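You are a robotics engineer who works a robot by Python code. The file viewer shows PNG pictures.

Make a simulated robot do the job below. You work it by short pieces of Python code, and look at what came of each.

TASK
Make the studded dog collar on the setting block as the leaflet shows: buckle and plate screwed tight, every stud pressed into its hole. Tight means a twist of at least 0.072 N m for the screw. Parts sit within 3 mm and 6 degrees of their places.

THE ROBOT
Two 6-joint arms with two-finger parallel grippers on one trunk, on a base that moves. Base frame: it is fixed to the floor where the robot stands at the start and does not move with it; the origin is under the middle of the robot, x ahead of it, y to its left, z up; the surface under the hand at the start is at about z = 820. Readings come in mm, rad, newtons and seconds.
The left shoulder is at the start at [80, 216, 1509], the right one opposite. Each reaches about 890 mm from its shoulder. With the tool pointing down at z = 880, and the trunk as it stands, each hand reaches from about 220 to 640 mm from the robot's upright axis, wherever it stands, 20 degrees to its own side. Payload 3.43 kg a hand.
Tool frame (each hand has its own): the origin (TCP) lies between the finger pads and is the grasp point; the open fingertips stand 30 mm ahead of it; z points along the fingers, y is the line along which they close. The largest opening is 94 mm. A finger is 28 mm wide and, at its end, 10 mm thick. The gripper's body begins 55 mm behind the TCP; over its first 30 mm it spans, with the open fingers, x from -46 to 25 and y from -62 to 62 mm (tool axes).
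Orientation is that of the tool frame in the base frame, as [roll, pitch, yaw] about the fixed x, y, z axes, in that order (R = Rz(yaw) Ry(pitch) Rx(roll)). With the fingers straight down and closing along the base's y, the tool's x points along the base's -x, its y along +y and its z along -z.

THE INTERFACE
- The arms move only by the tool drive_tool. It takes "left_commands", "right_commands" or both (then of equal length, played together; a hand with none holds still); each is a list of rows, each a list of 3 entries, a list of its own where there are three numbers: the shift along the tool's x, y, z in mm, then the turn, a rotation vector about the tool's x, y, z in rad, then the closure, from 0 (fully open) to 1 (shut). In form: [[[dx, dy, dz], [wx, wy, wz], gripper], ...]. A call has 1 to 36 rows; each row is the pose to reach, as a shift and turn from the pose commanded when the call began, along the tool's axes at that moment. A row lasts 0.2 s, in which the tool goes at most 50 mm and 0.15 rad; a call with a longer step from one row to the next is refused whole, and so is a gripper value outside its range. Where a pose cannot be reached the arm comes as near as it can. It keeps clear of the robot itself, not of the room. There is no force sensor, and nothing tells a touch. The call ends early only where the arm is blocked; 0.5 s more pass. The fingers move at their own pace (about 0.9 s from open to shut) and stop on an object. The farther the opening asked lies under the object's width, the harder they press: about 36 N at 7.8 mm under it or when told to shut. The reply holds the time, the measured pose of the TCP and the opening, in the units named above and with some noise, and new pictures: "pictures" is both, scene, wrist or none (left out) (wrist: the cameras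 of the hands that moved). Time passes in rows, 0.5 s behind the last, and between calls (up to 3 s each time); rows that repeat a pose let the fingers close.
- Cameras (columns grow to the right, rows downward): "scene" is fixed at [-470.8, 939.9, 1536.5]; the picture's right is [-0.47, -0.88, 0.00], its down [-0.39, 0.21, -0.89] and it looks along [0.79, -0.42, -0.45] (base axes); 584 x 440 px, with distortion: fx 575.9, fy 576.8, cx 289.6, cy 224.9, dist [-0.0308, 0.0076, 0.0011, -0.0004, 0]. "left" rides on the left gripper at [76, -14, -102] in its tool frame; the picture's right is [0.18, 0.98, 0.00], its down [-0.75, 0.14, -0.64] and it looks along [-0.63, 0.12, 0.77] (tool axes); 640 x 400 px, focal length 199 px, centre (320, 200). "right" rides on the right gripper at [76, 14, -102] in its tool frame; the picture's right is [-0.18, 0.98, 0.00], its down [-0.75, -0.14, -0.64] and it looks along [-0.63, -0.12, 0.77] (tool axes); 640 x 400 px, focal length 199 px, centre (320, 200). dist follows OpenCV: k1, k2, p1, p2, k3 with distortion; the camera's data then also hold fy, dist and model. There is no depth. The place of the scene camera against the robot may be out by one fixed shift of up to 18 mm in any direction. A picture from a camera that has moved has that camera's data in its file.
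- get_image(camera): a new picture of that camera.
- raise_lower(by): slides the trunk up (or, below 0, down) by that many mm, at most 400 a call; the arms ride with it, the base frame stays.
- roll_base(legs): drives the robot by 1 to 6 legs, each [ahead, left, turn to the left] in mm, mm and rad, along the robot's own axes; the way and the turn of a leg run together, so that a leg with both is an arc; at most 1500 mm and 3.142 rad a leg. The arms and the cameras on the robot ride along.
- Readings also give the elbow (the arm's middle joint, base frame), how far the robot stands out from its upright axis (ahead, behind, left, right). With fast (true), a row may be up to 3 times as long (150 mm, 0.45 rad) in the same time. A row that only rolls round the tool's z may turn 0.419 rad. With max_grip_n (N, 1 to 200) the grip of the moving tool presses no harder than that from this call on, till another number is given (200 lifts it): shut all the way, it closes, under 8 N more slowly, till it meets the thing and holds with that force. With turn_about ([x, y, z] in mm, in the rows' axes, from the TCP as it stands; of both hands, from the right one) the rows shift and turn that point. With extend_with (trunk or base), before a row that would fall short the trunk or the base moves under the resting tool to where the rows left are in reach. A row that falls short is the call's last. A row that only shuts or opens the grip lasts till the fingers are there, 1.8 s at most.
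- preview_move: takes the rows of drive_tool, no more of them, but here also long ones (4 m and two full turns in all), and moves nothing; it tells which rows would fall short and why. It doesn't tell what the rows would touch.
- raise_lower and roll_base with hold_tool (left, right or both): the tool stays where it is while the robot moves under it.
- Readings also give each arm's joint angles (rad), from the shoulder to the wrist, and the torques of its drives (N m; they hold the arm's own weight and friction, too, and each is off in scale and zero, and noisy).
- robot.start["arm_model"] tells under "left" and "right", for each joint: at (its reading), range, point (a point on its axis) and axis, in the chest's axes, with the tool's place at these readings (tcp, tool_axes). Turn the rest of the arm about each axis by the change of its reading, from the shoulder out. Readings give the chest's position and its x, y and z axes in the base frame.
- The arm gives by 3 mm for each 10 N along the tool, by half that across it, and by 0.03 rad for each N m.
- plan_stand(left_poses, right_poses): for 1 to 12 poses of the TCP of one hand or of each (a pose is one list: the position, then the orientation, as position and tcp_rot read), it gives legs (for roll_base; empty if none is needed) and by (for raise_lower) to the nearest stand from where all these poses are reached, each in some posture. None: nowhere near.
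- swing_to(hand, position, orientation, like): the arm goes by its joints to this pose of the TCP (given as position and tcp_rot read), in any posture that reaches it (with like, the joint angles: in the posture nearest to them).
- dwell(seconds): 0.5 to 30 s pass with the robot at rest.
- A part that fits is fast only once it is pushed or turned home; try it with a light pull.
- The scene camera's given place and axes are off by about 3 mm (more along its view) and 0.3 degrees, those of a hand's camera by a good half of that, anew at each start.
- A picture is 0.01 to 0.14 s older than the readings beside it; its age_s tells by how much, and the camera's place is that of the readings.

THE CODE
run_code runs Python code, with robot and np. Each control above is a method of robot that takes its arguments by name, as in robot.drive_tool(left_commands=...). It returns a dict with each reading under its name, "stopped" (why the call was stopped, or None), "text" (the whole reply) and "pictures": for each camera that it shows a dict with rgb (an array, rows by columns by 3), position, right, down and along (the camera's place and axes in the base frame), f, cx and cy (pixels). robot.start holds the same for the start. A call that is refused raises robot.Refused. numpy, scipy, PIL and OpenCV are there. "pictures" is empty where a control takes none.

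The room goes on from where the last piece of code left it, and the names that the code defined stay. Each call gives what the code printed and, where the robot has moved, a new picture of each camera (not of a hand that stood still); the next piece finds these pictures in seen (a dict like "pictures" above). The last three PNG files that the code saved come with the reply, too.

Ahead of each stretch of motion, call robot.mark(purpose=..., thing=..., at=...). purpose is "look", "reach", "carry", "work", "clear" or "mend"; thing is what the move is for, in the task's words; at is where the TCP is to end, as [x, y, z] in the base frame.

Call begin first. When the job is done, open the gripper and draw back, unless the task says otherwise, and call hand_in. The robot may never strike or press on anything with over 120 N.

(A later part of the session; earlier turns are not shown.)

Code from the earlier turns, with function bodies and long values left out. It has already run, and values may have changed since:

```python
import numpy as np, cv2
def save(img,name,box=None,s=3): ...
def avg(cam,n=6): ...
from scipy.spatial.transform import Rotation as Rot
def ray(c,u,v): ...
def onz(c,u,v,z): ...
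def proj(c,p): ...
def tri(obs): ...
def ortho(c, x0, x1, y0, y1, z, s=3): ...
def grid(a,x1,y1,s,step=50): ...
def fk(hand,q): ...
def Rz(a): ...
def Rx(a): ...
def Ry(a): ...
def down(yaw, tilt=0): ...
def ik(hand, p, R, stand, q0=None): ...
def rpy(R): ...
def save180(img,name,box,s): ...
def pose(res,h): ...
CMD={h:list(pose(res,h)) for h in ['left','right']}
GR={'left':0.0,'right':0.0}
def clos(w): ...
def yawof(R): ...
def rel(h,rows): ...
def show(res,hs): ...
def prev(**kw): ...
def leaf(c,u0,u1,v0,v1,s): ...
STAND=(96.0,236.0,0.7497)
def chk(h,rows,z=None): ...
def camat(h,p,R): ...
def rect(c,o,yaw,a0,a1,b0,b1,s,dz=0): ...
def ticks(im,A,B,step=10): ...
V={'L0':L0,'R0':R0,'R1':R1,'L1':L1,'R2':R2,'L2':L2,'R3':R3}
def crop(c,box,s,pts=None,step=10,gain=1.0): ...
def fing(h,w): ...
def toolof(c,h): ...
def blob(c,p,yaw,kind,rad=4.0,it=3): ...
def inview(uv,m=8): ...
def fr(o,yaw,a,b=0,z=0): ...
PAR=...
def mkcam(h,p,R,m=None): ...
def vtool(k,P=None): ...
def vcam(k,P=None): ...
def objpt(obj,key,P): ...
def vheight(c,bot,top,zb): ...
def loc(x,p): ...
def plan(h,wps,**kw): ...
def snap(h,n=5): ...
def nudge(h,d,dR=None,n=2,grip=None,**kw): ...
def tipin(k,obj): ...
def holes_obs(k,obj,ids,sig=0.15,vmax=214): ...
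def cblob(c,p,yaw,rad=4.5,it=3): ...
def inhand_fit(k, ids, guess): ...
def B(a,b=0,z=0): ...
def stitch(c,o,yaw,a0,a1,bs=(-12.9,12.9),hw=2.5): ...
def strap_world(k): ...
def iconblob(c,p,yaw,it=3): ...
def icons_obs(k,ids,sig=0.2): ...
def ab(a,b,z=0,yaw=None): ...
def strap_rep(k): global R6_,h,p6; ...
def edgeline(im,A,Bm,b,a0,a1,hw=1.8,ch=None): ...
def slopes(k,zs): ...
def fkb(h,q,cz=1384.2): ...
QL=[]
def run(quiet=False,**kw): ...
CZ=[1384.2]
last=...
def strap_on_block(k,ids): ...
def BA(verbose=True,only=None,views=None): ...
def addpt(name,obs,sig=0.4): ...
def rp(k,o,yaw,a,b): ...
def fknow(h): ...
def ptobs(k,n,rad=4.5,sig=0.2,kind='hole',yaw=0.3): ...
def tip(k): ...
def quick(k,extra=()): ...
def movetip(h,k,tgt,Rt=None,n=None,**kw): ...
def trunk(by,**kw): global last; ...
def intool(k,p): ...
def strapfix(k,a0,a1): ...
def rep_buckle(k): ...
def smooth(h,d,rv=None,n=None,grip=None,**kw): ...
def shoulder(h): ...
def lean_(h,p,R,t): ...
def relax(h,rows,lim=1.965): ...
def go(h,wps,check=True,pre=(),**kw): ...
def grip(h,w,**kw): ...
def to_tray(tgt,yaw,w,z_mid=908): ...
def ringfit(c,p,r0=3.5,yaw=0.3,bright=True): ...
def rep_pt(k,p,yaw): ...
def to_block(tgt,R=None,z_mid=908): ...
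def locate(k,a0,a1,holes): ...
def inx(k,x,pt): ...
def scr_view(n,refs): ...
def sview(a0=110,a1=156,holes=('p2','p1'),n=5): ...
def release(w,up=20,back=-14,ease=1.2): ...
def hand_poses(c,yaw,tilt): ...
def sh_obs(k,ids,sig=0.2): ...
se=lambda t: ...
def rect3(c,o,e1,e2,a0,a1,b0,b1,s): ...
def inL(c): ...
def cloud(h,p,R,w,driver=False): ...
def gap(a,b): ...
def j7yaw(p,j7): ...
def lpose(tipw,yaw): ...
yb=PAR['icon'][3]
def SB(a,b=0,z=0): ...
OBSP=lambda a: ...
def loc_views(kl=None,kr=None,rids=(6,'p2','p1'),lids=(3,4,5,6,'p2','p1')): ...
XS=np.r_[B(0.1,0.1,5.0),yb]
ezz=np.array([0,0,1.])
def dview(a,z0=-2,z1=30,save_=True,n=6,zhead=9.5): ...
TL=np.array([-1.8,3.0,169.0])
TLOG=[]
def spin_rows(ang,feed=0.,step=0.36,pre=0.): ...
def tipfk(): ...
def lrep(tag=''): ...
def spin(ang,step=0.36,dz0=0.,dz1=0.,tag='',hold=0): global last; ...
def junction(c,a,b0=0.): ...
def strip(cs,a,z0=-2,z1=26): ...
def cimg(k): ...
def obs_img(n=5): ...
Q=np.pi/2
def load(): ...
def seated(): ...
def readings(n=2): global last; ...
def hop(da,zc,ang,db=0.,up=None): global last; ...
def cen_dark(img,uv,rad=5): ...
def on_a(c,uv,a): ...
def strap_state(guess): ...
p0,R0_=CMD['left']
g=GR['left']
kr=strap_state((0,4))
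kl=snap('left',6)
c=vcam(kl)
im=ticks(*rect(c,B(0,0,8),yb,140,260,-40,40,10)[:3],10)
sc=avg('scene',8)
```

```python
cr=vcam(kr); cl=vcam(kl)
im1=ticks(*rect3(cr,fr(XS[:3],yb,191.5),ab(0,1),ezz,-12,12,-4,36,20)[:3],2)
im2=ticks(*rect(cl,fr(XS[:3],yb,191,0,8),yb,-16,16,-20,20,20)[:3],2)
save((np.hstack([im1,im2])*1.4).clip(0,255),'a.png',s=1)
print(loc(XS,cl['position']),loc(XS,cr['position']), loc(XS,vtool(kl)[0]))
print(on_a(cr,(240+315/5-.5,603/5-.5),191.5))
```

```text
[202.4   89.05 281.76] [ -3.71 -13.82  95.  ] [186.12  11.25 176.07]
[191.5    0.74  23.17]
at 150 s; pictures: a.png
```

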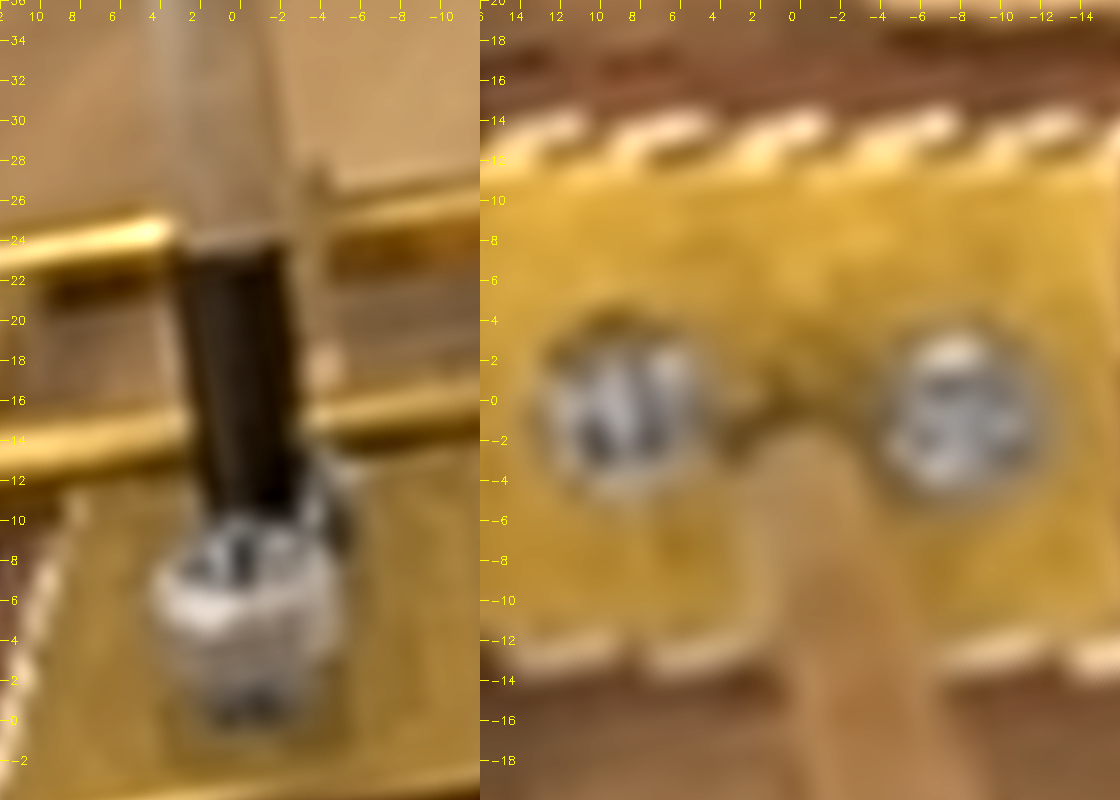

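```python
TL0=TL.copy()
TL=intool(kl,fr(XS[:3],yb,191.9,-0.4,7.5)); print(TL); TL[2]=np.sqrt(169.04**2-TL[0]**2-TL[1]**2)
p0,R0_=CMD['left']; g=GR['left']
robot.mark(purpose='mend',thing='buckle screw',at=[float(x) for x in p0+ab(8,-0.3,4)])
run(left=[(p0+ab(0.3,0,3.5),R0_,g),(p0+ab(2.5,0,5.2),R0_,g),(p0+ab(6.5,-0.2,5),R0_,g),(p0+ab(8,-0.3,4),R0_,g)])
def dview2(a,zh=8,ids=(1,2,3,4,5,6)):
    kl=snap('left',6); kr=snap('right',6); icons_obs(kl,ids,0.25); quick(kl); PAR['v_'+kr]=PAR['v_R60'].copy(); cl,cr=vcam(kl),vcam(kr)
    im1=ticks(*rect3(cr,fr(XS[:3],yb,a),ab(0,1),ezz,-12,12,-4,36,20)[:3],2)
    im2=ticks(*rect(cl,fr(XS[:3],yb,a,0,zh),yb,-22,16,-20,20,20)[:3],2)
    save((np.hstack([im1,im2])*1.4).clip(0,255),'a.png',s=1); print('model tip',inx(kl,XS,TL),'fk',tipfk()); return kl,kr
kl,kr=dview2(200)
```

```text
[-11.43  -6.15 168.57]
left fk [ 543.4   690.28 1029.91] -cmd [-0.51 -0.94  0.7 ] read-fk [ 1.3   0.02 -0.31] rot [ 0.12  0.04 -0.06] dq [-1.8 -2.8  0.   7.4 -2.2 -4.4  0.1] open 30.0 tq [-1.16, 14.06, 0.52, 5.65, -0.07, 0.02, 0.01] cz 1423.7 t 151.2
L18 tool by camera [ 544.04  690.89 1029.46] off cmd [ 0.12 -0.33  0.25] rot off [ 0.16  0.1  -0.13]
R64 tool by camera [532.31 619.99 942.29] off cmd [-0.52  1.97  3.67] rot off [ 0.58 -0.02 -0.06]
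model tip [199.45  -1.5   11.05] fk [200.97  -2.69  10.78]
at 151 s; pictures: scene, left, a.png
```

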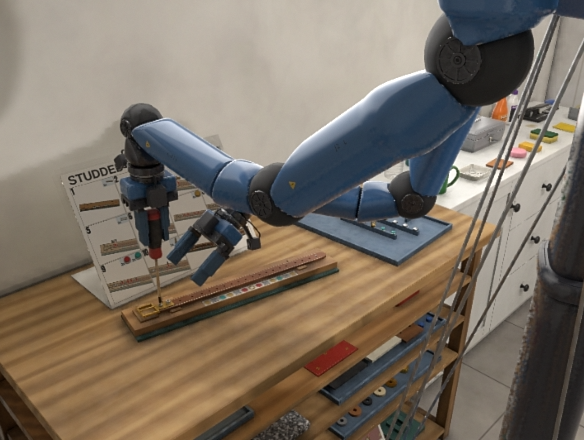

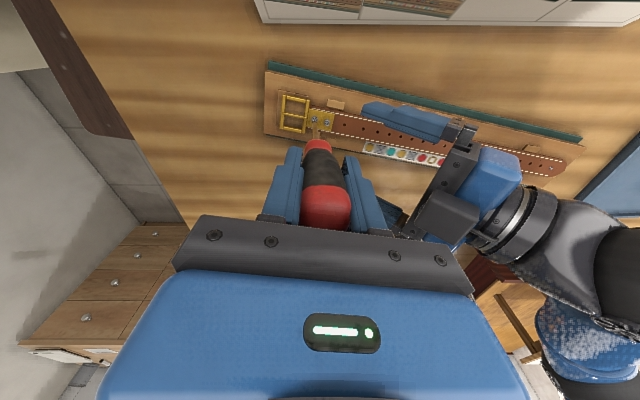

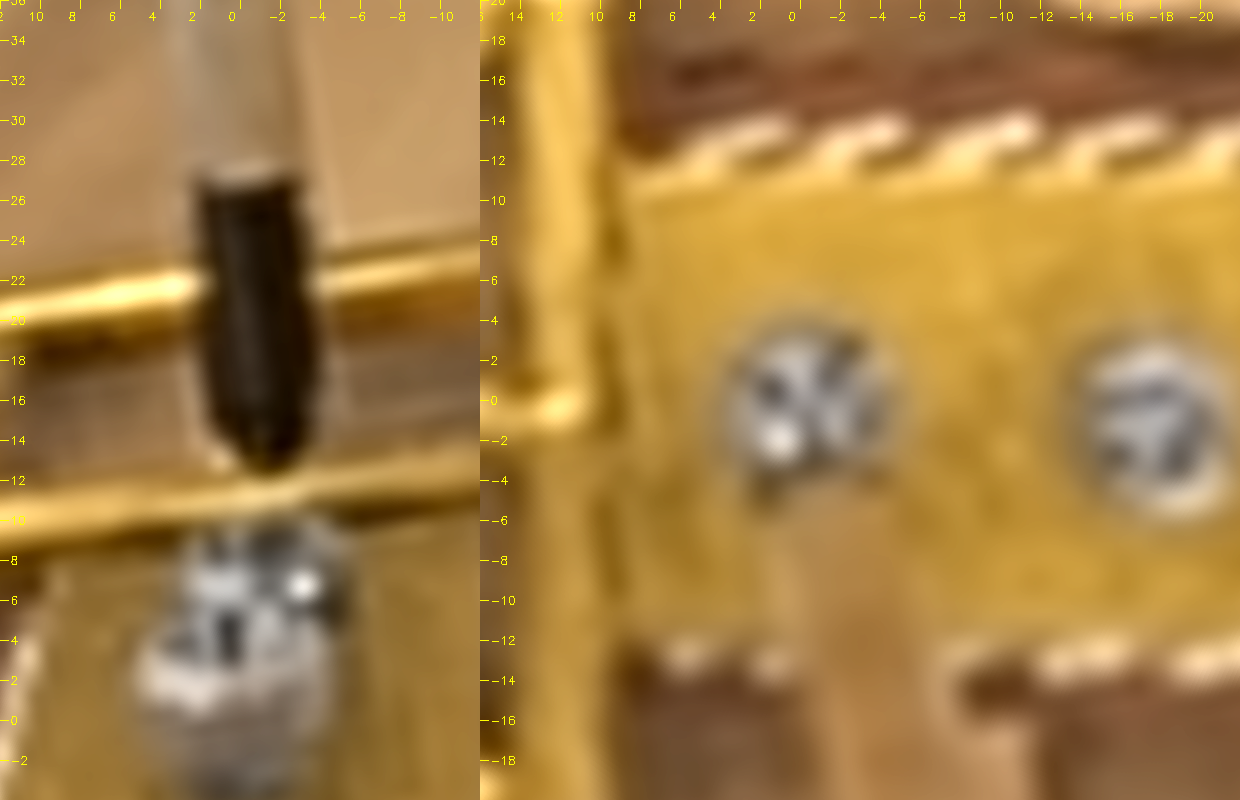

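```python
p0,R0_=CMD['left']; g=GR['left']
robot.mark(purpose='mend',thing='strap',at=[float(x) for x in p0+ab(0,3.5,-9)])
run(left=[(p0+ab(0,0.4,-3),R0_,g),(p0+ab(0,0.5,-6),R0_,g),(p0+ab(0,0.5,-7.3),R0_,g),(p0+ab(0,1.6,-7.6),R0_,g),(p0+ab(0,2.8,-8),R0_,g),(p0+ab(0,3.6,-8.8),R0_,g)])
kl,kr=dview2(200,6)
def strap_of(kr,guess):
    c=vcam(kr); out=[]
    for a in (107.4,129.4,157.4):
        f=(a+200)/400; uv=proj(c,fr(XS[:3],yb,a,guess[0]*f,guess[1]*f))
        for it in range(2): uv=cen_dark(c['rgb'],uv,6)
        out.append(on_a(c,uv,a))
    print(np.array(out)); save((c['rgb'][0:140,240:380]*1.3).clip(0,255),'b.png',s=5)
strap_of(kr,(0,1))
```

```text
left fk [ 547.8   690.33 1022.81] -cmd [ 0.3  -1.22  2.4 ] read-fk [ 0.1  -0.63 -0.91] rot [ 0.01  0.68 -0.03] dq [ -3.8   8.4   0.   -8.1  -5.2 -11.    2.1] open 30.0 tq [-1.96, 12.56, 0.3, 5.56, 0.14, 0.56, 0.0] cz 1424.9 t 152.6
L19 tool by camera [ 548.49  691.5  1022.67] off cmd [ 0.99 -0.05  2.26] rot off [ 0.09  0.69 -0.08]
R65 tool by camera [532.4  619.6  940.76] off cmd [-0.44  1.58  2.15] rot off [ 0.53 -0.02 -0.15]
model tip [199.74   0.1    4.85] fk [200.48  -0.22   3.81]
[[107.4   -0.33  -0.32]
 [129.4   -0.34  -0.18]
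 [157.4   -0.43  -0.18]]
at 153 s; pictures: scene, left, a.png, b.png
```

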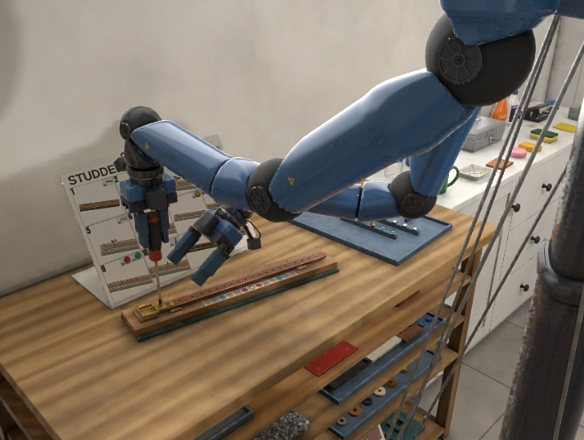

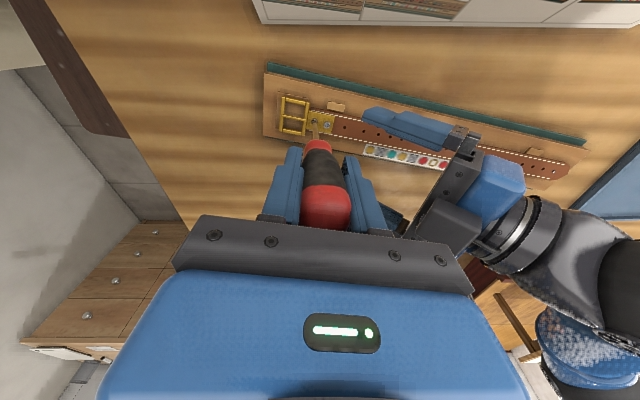

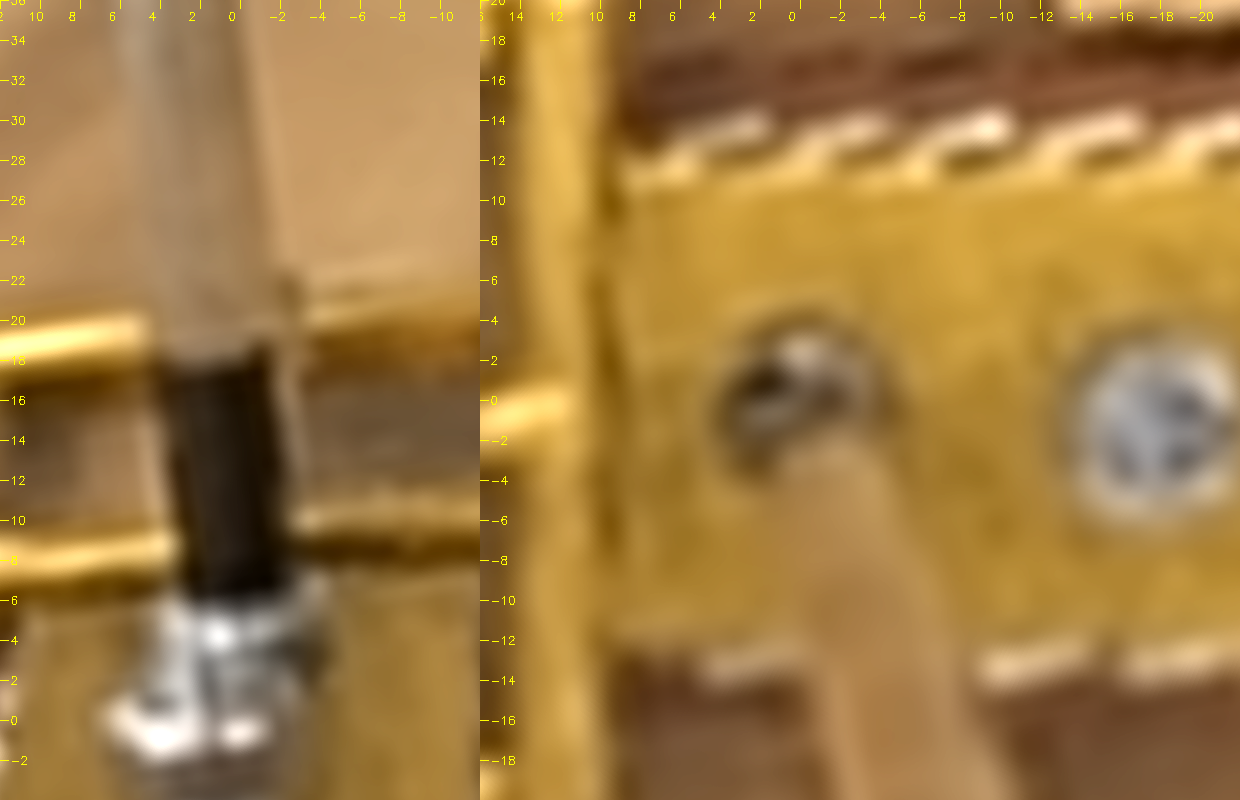

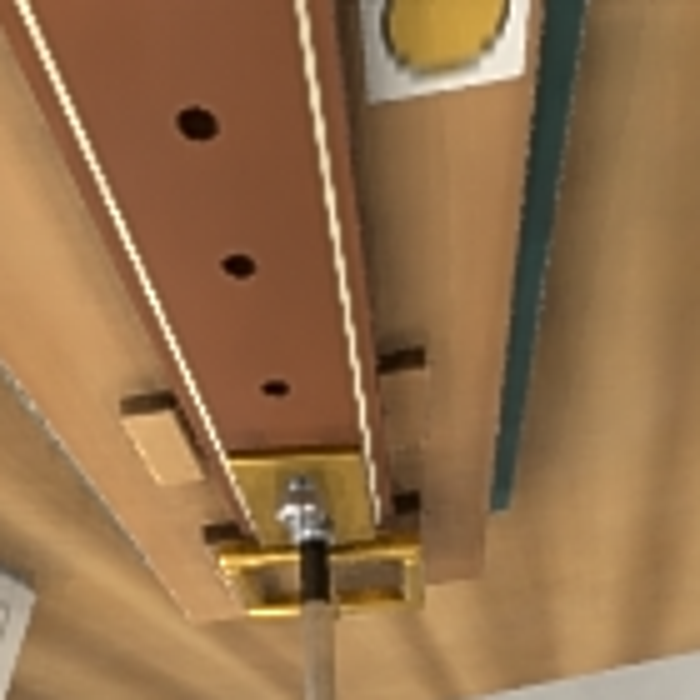

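```python
def same_as(k,k0='R60'):
    p,R=vtool(k0); p_,R_=V[k]['tool']; PAR['v_'+k]=np.r_[p-p_,Rot.from_matrix(R@R_.T).as_rotvec()]
for k in ('R63','R65'): same_as(k); strap_of(k,(0,1))
p0,R0_=CMD['left']; g=GR['left']
run(left=[(p0+ab(0,1.2,0.4),R0_,g),(p0+ab(0,2.4,0.4),R0_,g),(p0+ab(0,3.0,0.0),R0_,g)])
kr=snap('right',5); same_as(kr); strap_of(kr,(0,1))
```

```text
[[107.4   -1.62   1.69]
 [129.4   -1.71   1.77]
 [157.4   -1.84   1.93]]
[[107.4   -0.86   1.3 ]
 [129.4   -0.86   1.39]
 [157.4   -0.94   1.33]]
left fk [ 549.84  690.37 1021.55] -cmd [-0.65 -1.45  1.14] read-fk [ 0.56 -0.27 -0.45] rot [ 0.07  0.83 -0.06] dq [ -4.2   5.8   0.   -7.5  -7.2 -11.1   1.5] open 30.0 tq [-2.44, 14.6, 0.51, 6.09, 0.31, 0.58, 0.05] cz 1424.8 t 153.4
R66 tool by camera [532.69 620.   940.51] off cmd [-0.14  1.98  1.89] rot off [ 0.5   0.   -0.14]
[[107.4    0.23  -0.92]
 [129.4    0.33  -0.75]
 [157.4    0.45  -0.68]]
at 153 s; pictures: scene, b.png
```

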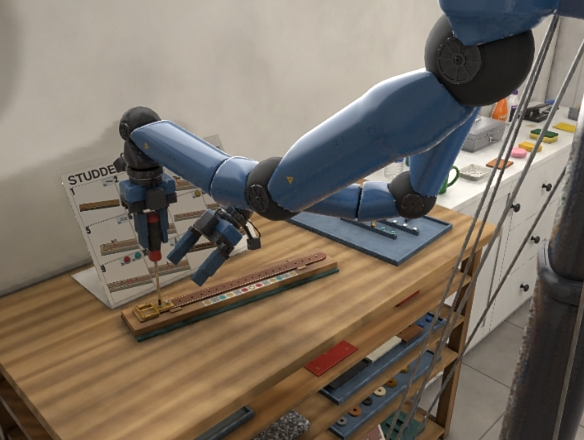

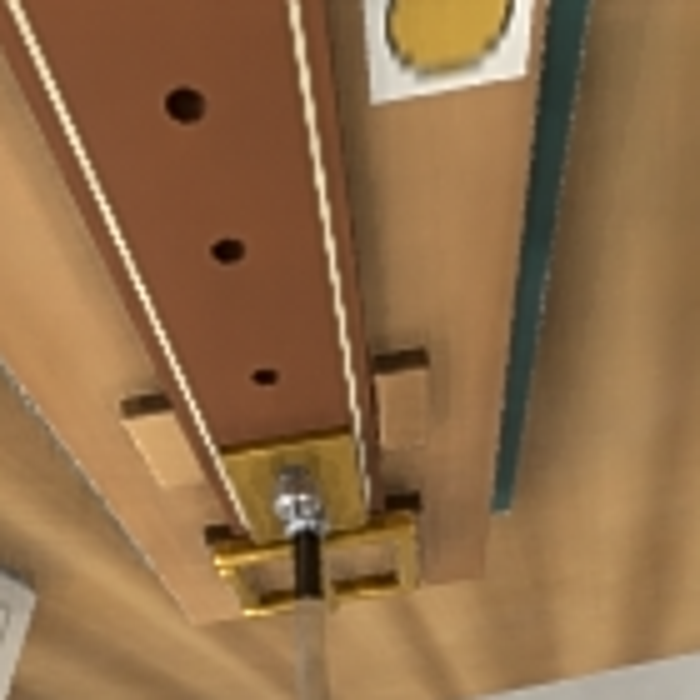

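```python
p0,R0_=CMD['left']; g=GR['left']; c0_=loc(XS,p0); print(c0_,loc(XS,p0+R0_@TL))
tgt=np.array([203.0,-4.0]); d=tgt-c0_[:2]; print(d)
robot.mark(purpose='mend',thing='screwdriver',at=[float(x) for x in p0+ab(d[0],d[1],-2)])
rows=[(p0+ab(0,-2,-1.5),R0_,g),(p0+ab(0.5,-4.5,-2.5),R0_,g)]
for f in (0.25,0.55,0.8,0.95,1): rows.append((p0+ab(0.5+(d[0]-0.5)*f,-4.5+(d[1]+4.5)*f,-2.5+0.4*f),R0_,g))
run(left=rows)
def tip_seen(kl,a=200,zh=6):
    c=vcam(kl); uv,p=None,None
    save((c['rgb'][95:165,285:355]),'c.png',s=10)
    cc=mkcam('left',np.zeros(3),np.eye(3),PAR['m_left']); cc['rgb']=c['rgb']
    ims=[ticks(*rect3(cc,[0,0,z],np.array([0,-1.,0]),np.array([1.,0,0]),-16,16,-20,20,16)[:3],2) for z in (165.5,)]
    save(np.hstack(ims)*1.0,'c.png',s=1)
kl,kr=dview2(200,6); same_as(kr); strap_of(kr,(0,0)); tip_seen(kl)
```

```text
[195.61  16.14 169.8 ] [201.5    4.58   1.26]
[  7.39 -20.14]
left fk [ 532.25  696.23 1021.87] -cmd [ 2.49 -1.13  3.56] read-fk [ 1.35 -0.63 -0.47] rot [-0.19 -1.12 -0.11] dq [ 0.4 -3.4  0.  17.3 11.8  2.3  0.9] open 29.7 tq [-0.13, 11.2, 0.38, 4.4, -1.07, -0.66, 0.02] cz 1425.0 t 155.0
L20 tool by camera [ 532.45  696.84 1022.58] off cmd [ 2.69 -0.53  4.26] rot off [-0.22 -1.11 -0.24]
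R67 tool by camera [531.91 618.51 941.29] off cmd [-0.93  0.49  2.68] rot off [ 0.59 -0.02 -0.19]
model tip [205.59  -8.59   3.54] fk [206.72  -9.94   2.5 ]
[[107.4   -0.93  -0.15]
 [129.4   -1.    -0.17]
 [157.4   -1.01  -0.26]]
at 155 s; pictures: scene, left, a.png, b.png, c.png
```

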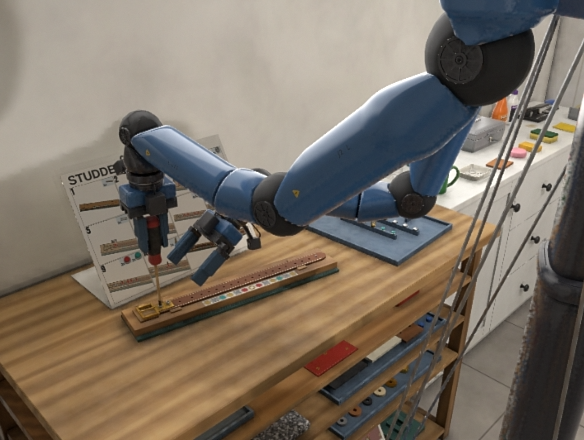

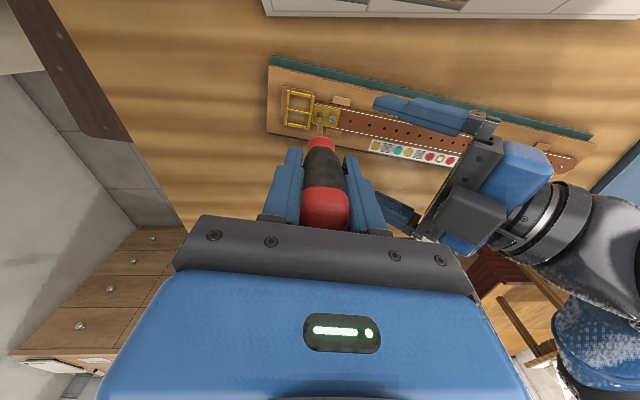

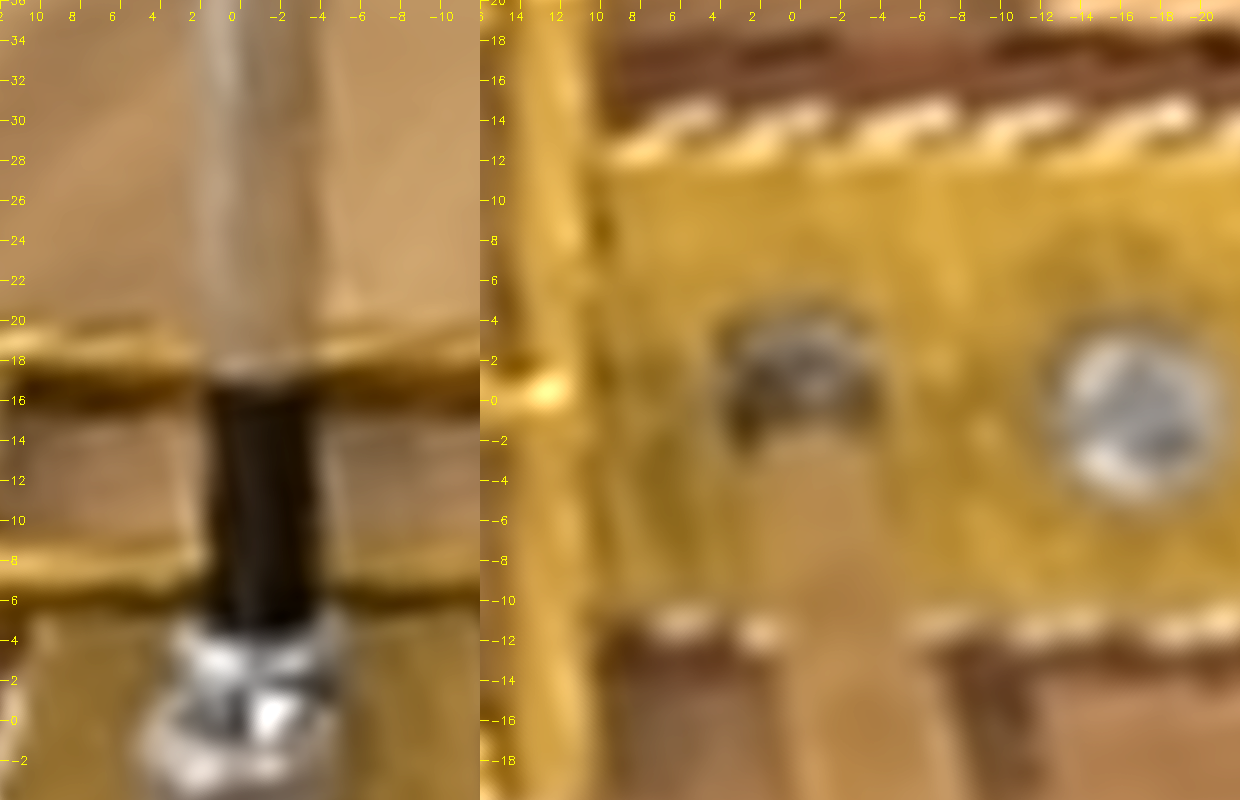

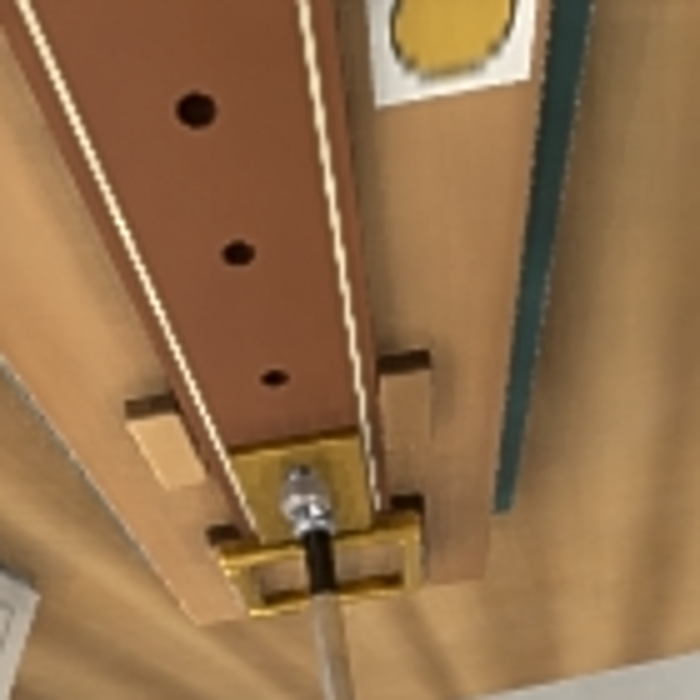

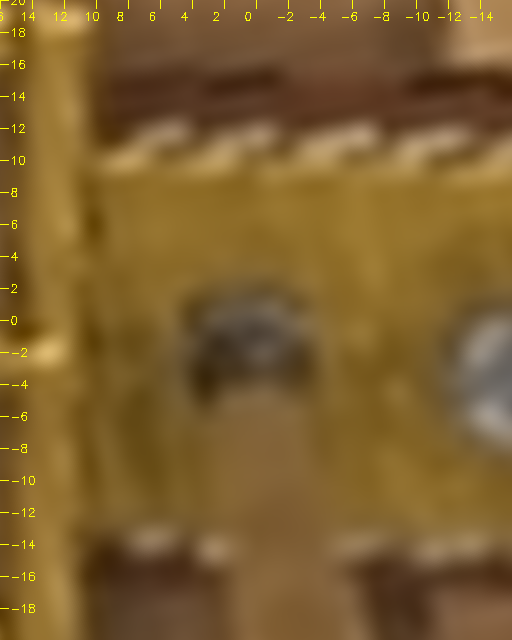

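```python
TL=np.array([-1.8,-0.3,169.0]); t=tipfk(); print('fk tip',t)
TL=np.array([-2.3,-0.6,169.0])
p0,R0_=CMD['left']; tc=loc(XS,p0+R0_@TL); print(tc)
want=np.array([t[0]-0.3,t[1]+0.1,-1.8]); print(want)
robot.mark(purpose='work',thing='buckle screw',at=[float(x) for x in p0+ab(*(want-tc))])
smooth('left',ab(*(want-tc)),n=2)
spin(0.7,step=0.38,tag='re'); 
if abs(load()[0])<0.12: spin(1.5,step=0.38,dz0=0.5,tag='re')
```

```text
fk tip [201.06  -0.19   2.25]
[203.55  -6.31  -1.3 ]
[200.76  -0.09  -1.8 ]
left fk [ 536.88  695.25 1021.57] -cmd [0.67 0.1  3.76] read-fk [-1.08 -1.35 -0.37] rot [ 0.17  0.06 -0.16] dq [-1.4  4.   0.   4.5 -3.2 -8.2 -2.3] open 29.7 tq [-1.83, 11.84, 0.29, 4.55, -0.02, 0.15, 0.02] cz 1424.3 t 155.7
re J7 2.126 lag 7.0 mrad tq7 -0.04 tq2 11.7 tip [200.44  -0.16   2.03] cmd [200.76  -0.09  -1.8 ] t 156.6
re J7 0.621 lag 4.5 mrad tq7 -0.09 tq2 11.1 tip [200.61  -0.36   1.48] cmd [200.76  -0.09  -2.3 ] t 158.2
at 158 s; pictures: scene, left
```

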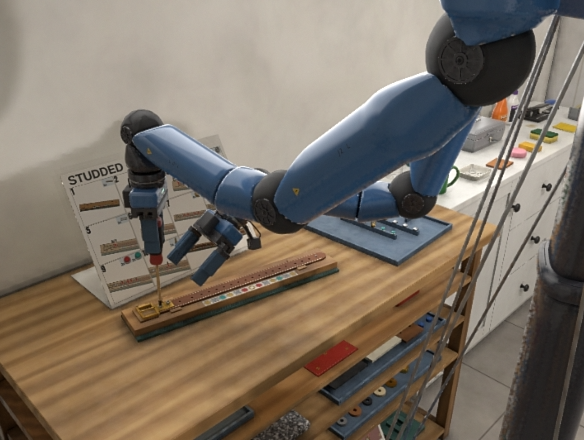

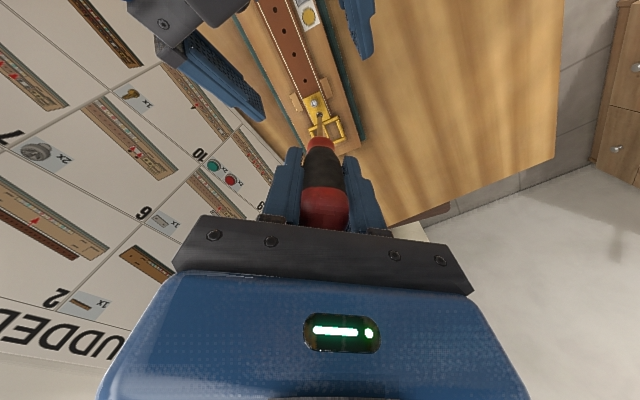

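```python
spin(0.78,step=0.4,dz0=0.8,tag='re'); print(load())
```

```text
re J7 -0.159 lag 7.7 mrad tq7 -0.14 tq2 11.1 tip [200.57   1.12   2.23] cmd [200.76  -0.09  -3.1 ] t 159.3
(0.14, np.float64(7.719432733085563))
at 159 s; pictures: scene, left
```

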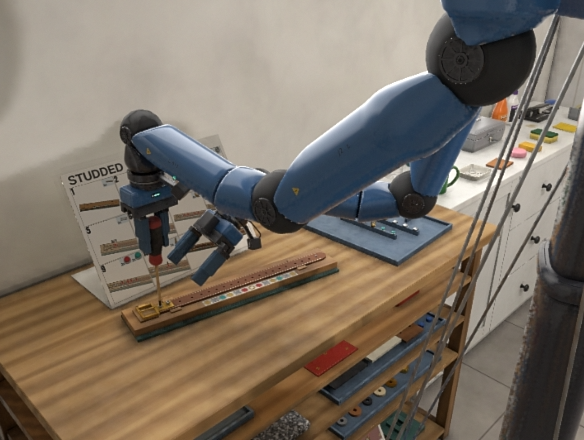

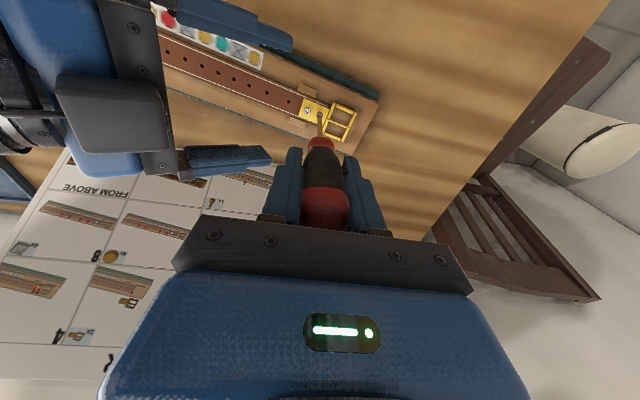

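```python
robot.mark(purpose='clear',thing='buckle screw',at=[float(x) for x in CMD['left'][0]+[0,0,12]])
spin(-0.05,dz1=-2.0,tag='unload'); print(load())
```

```text
unload J7 -0.117 lag -0.5 mrad tq7 0.02 tq2 12.5 tip [199.89  -0.21   2.12] cmd [200.76  -0.09  -1.1 ] t 159.8
(-0.02, np.float64(-0.47500521112349425))
at 160 s; pictures: scene
```

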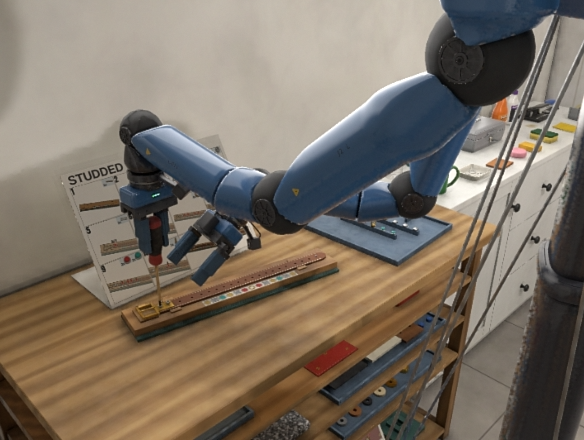

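```python
spin(0,dz0=-7.0,tag='lift')
kr=snap('right',5); same_as(kr); strap_of(kr,(0,0))
```

```text
lift J7 -0.112 lag 4.5 mrad tq7 0.04 tq2 14.3 tip [198.89  -0.     6.43] cmd [200.76  -0.09   5.9 ] t 160.7
R68 tool by camera [532.26 619.3  941.4 ] off cmd [-0.57  1.28  2.79] rot off [ 0.55 -0.02 -0.13]
[[107.4   -0.13  -0.77]
 [129.4   -0.13  -0.7 ]
 [157.4   -0.03  -0.61]]
at 161 s; pictures: scene, left, b.png
```

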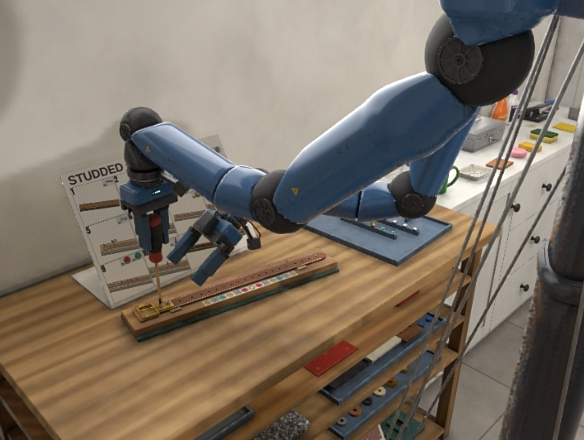

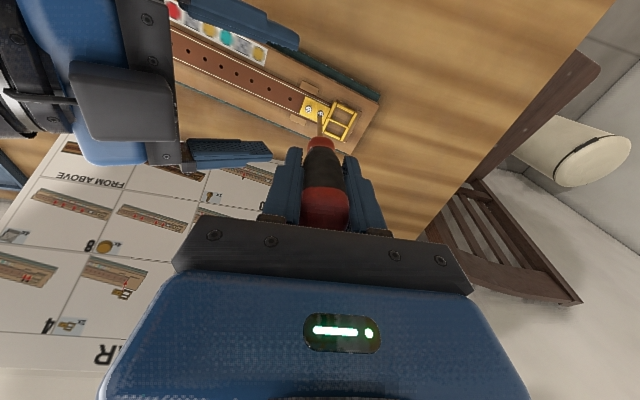

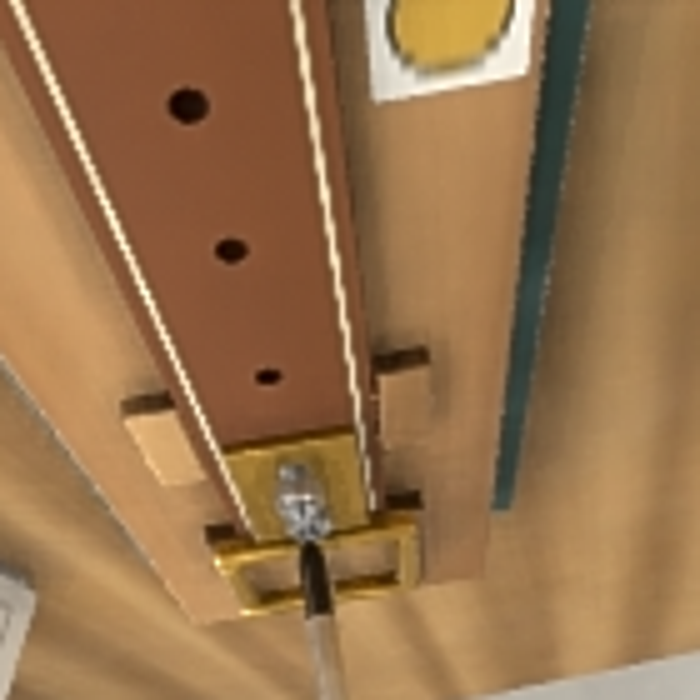

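```python
p0,R0_=CMD['left']
robot.mark(purpose='reach',thing='second buckle screw',at=[float(x) for x in p0+ab(-17,0,6)])
hop(-16.8,12.0,-2.95,db=-0.3,up=13)
def dv(a,zh=9.5,ids=(3,4,5,6)):
    kl=snap('left',6); kr=snap('right',6); icons_obs(kl,ids,0.25); quick(kl); sh_obs(kr,(6,'p2','p1') if a>170 else (4,5,6),0.2); quick(kr); cl,cr=vcam(kl),vcam(kr)
    im1=ticks(*rect3(cr,fr(XS[:3],yb,a),ab(0,1),ezz,-12,12,-4,36,20)[:3],2)
    im2=ticks(*rect(cl,fr(XS[:3],yb,a,0,zh),yb,-16,22,-20,20,20)[:3],2)
    save((np.hstack([im1,im2])*1.4).clip(0,255),'a.png',s=1); print('model tip',inx(kl,XS,TL),'fk',tipfk(),'cam',loc(XS,cl['position'])); return kl,kr
kl,kr=dv(183)
```

```text
hop J7 2.868 lag 3.6 mrad tq7 -0.03 tq2 13.9 tip [182.75   0.28  13.65] cmd [183.96  -0.39  12.  ] t 163.3
L21 tool by camera [ 539.13  678.91 1033.56] off cmd [1.69 0.47 1.95] rot off [0.22 0.12 0.04]
R69 tool by camera [532.22 619.19 941.69] off cmd [-0.61  1.17  3.07] rot off [ 0.45 -0.02 -0.07]
model tip [182.72   0.91  14.48] fk [182.75   0.28  13.65] cam [199.28  81.09 289.14]
at 163 s; pictures: scene, left, a.png
```

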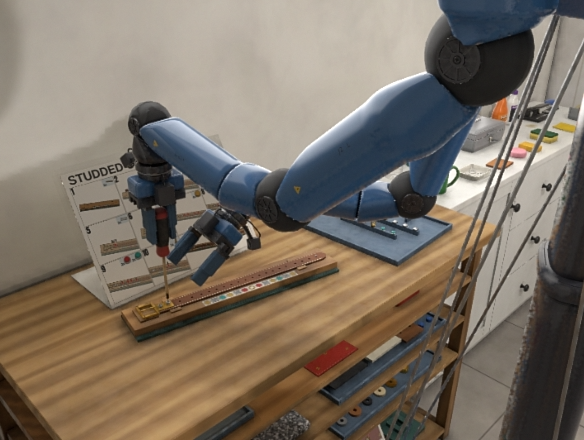

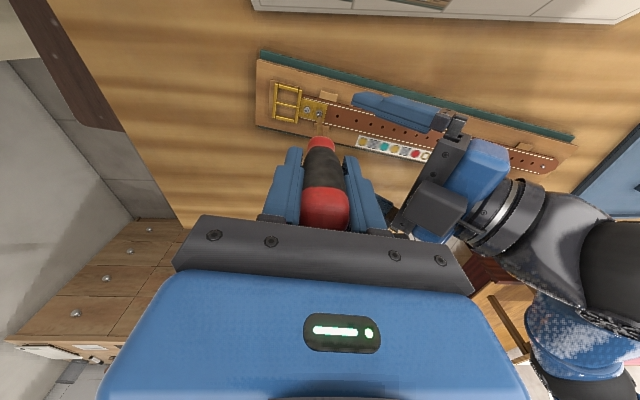

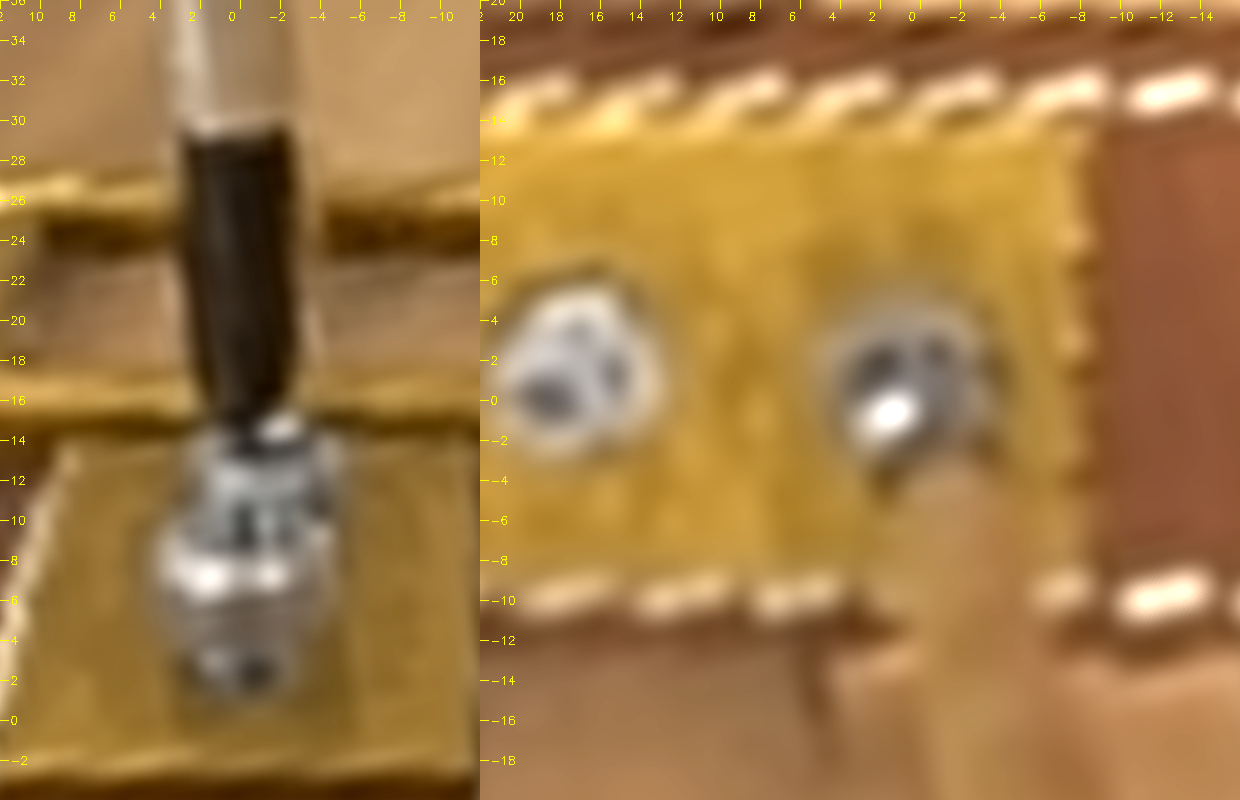

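```python
p0,R0_=CMD['left']
robot.mark(purpose='work',thing='second buckle screw',at=[float(x) for x in p0+ab(0.5,0,-11)])
smooth('left',ab(0.5,0,-9.2),n=4,quiet=True); lrep('in')
if tipfk()[2]<6.6:
    spin(5.76,dz0=2.2,step=0.38,tag='b2 stroke1')
kr=snap('right',5); same_as(kr); strap_of(kr,(0,0))
```

```text
in J7 2.862 lag -1.6 mrad tq7 -0.01 tq2 12.8 tip [183.88  -0.05   4.7 ] cmd [184.46  -0.39   2.8 ] t 164.4
b2 stroke1 J7 -2.894 lag 4.5 mrad tq7 0.00 tq2 11.4 tip [183.31   0.04   4.16] cmd [184.46  -0.39   0.6 ] t 168.4
R70 tool by camera [531.94 618.89 941.94] off cmd [-0.9   0.87  3.32] rot off [ 0.47 -0.04 -0.07]
[[107.4    0.24  -0.52]
 [129.4    0.31  -0.49]
 [157.4    0.35  -0.57]]
at 168 s; pictures: scene, left, b.png
```

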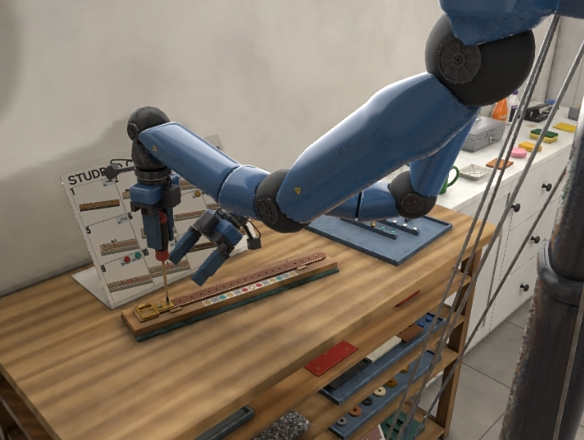

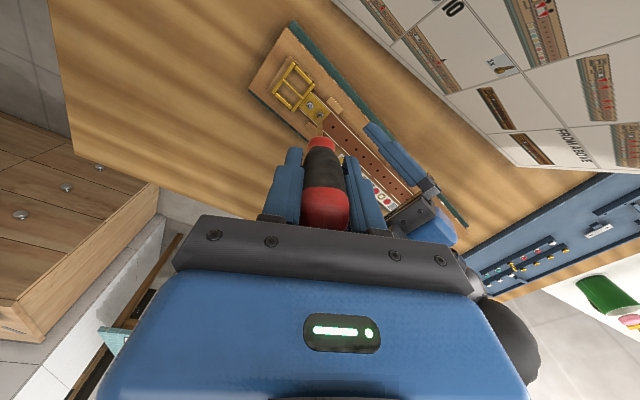

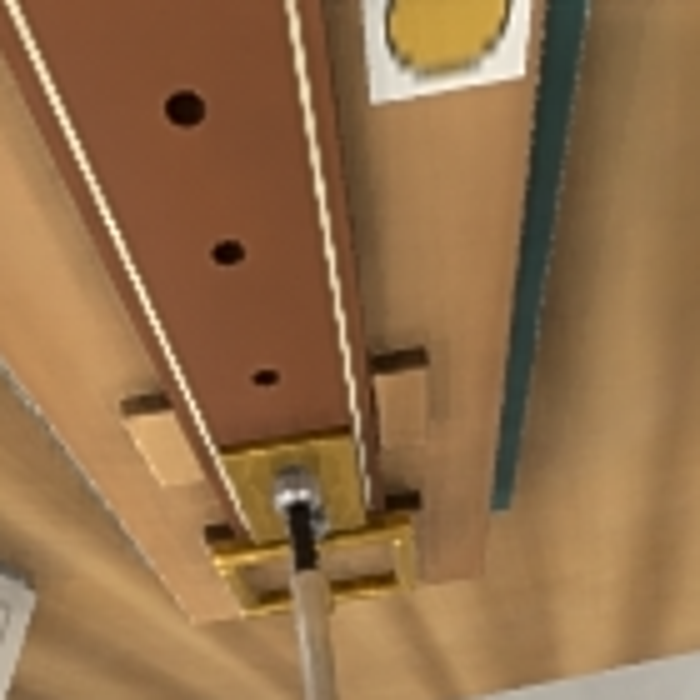

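```python
def back(ang=3*Q,lift=8.0,un=0.04,tag='back'):
    """ease the twist off, lift the bit, wind the wrist back by quarter turns and set the bit in again"""
    global last
    p0,R0_=CMD['left']; g=GR['left']; n=int(np.ceil(ang/0.415))+1; w=np.ones(n); w[0]=w[-1]=0.5; s=np.cumsum(w)/w.sum()
    rows=[[[0,0,-2.5],[0,0,-un],g],[[0,0,-lift],[0,0,-un],g]]
    rows+=[[[0,0,-lift],[0,0,float(-un-ang*x)],g] for x in s]
    rows+=[[[0,0,-lift/2],[0,0,-un-ang],g],[[0,0,0],[0,0,-un-ang],g]]
    last=robot.drive_tool(left_commands=rows,turn_about=[float(x) for x in TL])
    R=R0_@Rz(-un-ang); CMD['left']=[p0+R0_@TL-R@TL,R]
    q=np.array(last['left_joint angles']); qc=ik('left',*CMD['left'],STAND+(CZ[0],),q)[0]; QL.append(('left',q,qc))
    if last['stopped']: print('STOPPED',last['text'])
    lrep(tag)
def cycle(dz=0.65,ang=3*Q+0.04,tag=''):
    z0=tipfk()[2]; back()
    t=tipfk(); tc=loc(XS,CMD['left'][0]+CMD['left'][1]@TL)
    if t[2]>z0+1.5 or np.linalg.norm(t[:2]-tc[:2])>2.5 or abs(load()[0])>0.08: print('not in?'); return False
    spin(ang,dz0=dz,step=0.38,tag=tag); return abs(load()[0])<0.075
ok=cycle(tag='b2 stroke2')
if ok: ok=cycle(tag='b2 stroke3')
kr=snap('right',5); same_as(kr); strap_of(kr,(0,0))
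```

```text
back J7 1.861 lag 3.0 mrad tq7 0.01 tq2 11.5 tip [184.65   1.91   5.05] cmd [184.46  -0.39   0.6 ] t 172.2
b2 stroke2 J7 -2.889 lag 9.5 mrad tq7 0.00 tq2 11.2 tip [184.23   0.65   4.34] cmd [184.46  -0.39  -0.05] t 175.6
back J7 1.868 lag 10.0 mrad tq7 0.02 tq2 11.1 tip [184.52   0.69   3.85] cmd [184.46  -0.39  -0.05] t 179.3
b2 stroke3 J7 -2.896 lag 2.5 mrad tq7 0.00 tq2 11.6 tip [184.87   1.04   4.04] cmd [184.46  -0.39  -0.7 ] t 182.6
R71 tool by camera [531.73 618.79 942.05] off cmd [-1.11  0.77  3.43] rot off [ 0.48 -0.05 -0.07]
[[107.4    0.38  -0.09]
 [129.4    0.41  -0.11]
 [157.4    0.47  -0.24]]
at 183 s; pictures: scene, b.png
```

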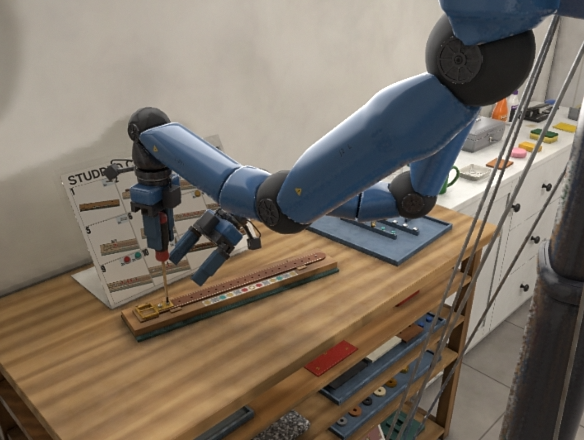

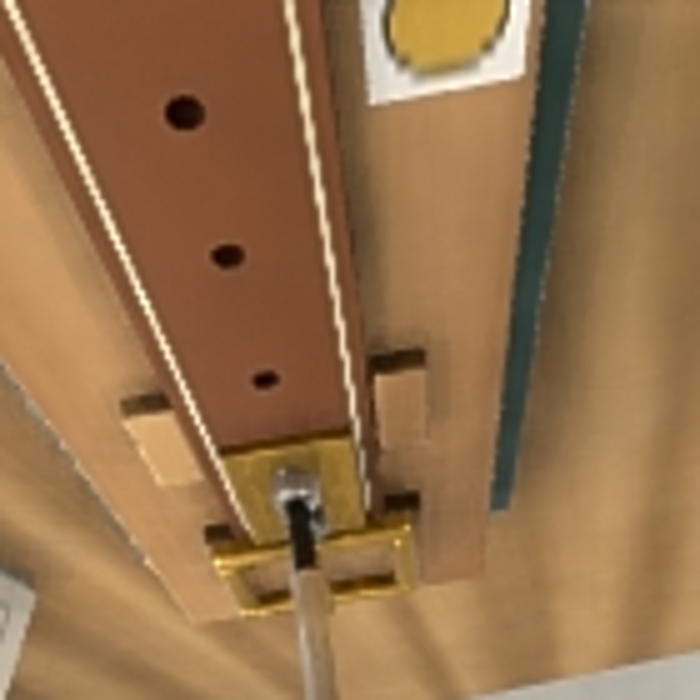

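```python
for t in TLOG: print(t[0],t[1],t[2],t[3],t[4][2])
def side(k,a,z0=-4,z1=30):
    return ticks(*rect3(vcam(k),fr(XS[:3],yb,a),ab(0,1),ezz,-8,8,z0,z1,22)[:3],2)
for k in ('R69','R70','R71'): same_as(k)
save((np.hstack([side(k,183) for k in ('R69','R70','R71')])*1.4).clip(0,255),'a.png',s=1)
save((np.hstack([side(k,200) for k in ('R50','R52','R54','R56','R58')])*1.4).clip(0,255),'b.png',s=0.8)
```

```text
before 2.845 0.05 [201.65   0.14   5.56] 3.2000000000000455
half -0.284 0.04 [201.39  -0.09   4.2 ] 0.6000000000000227
stroke1 -2.915 -0.06 [201.54  -0.59   3.97] 0.20000000000004547
back 2.845 -0.01 [202.37  -0.23   4.4 ] 0.20000000000004547
stroke2 -2.911 -0.02 [201.2   -0.45   3.17] -0.599999999999909
back 1.801 -0.01 [201.59  -0.53   3.04] -0.599999999999909
stroke3 -2.918 -0.03 [201.08  -0.09   2.13] -1.199999999999818
back 1.801 0.01 [201.43  -0.8    2.18] -1.199999999999818
stroke4 -2.911 0.0 [201.14  -0.21   1.67] -1.8999999999997499
back 1.803 -0.01 [201.38  -0.68   1.55] -2.5999999999996817
s5 -0.798 0.01 [202.72  -0.29   1.74] -2.5999999999996817
s5 -1.847 0.0 [201.5    0.73   1.88] -2.5999999999996817
s5 -2.911 0.02 [200.38  -0.44   1.27] -2.5999999999996817
back 1.808 -0.03 [202.06  -0.23   2.18] -2.899999999999636
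s6 1.415 -0.07 [201.98  -0.79   1.11] -2.899999999999636
s6 1.031 -0.11 [202.32  -0.99   1.77] -2.899999999999636
s6 0.642 -0.14 [203.14  -0.39   1.65] -2.899999999999636
b1 tighten 0.25 -0.13 [201.95  -0.29   1.4 ] -2.899999999999636
b1 tighten -0.141 -0.16 [202.54   0.18   1.52] -3.899999999999636
hop 2.841 0.1 [190.57   1.71  12.77] 10.600000000000023
re 2.126 -0.04 [200.44  -0.16   2.03] -1.7999999999999545
re 0.621 -0.09 [200.61  -0.36   1.48] -2.2999999999999545
re -0.159 -0.14 [200.57   1.12   2.23] -3.1000000000000227
unload -0.117 0.02 [199.89  -0.21   2.12] -1.1000000000001364
lift -0.112 0.04 [198.89  -0.     6.43] 5.899999999999864
hop 2.868 -0.03 [182.75   0.28  13.65] 12.000000000000114
in 2.862 -0.01 [183.88  -0.05   4.7 ] 2.800000000000068
b2 stroke1 -2.894 0.0 [183.31   0.04   4.16] 0.6000000000000227
back 1.861 0.01 [184.65   1.91   5.05] 0.6000000000000227
b2 stroke2 -2.889 0.0 [184.23   0.65   4.34] -0.049999999999954525
back 1.868 0.02 [184.52   0.69   3.85] -0.049999999999954525
b2 stroke3 -2.896 0.0 [184.87   1.04   4.04] -0.7000000000000455
at 183 s; pictures: a.png, b.png
```

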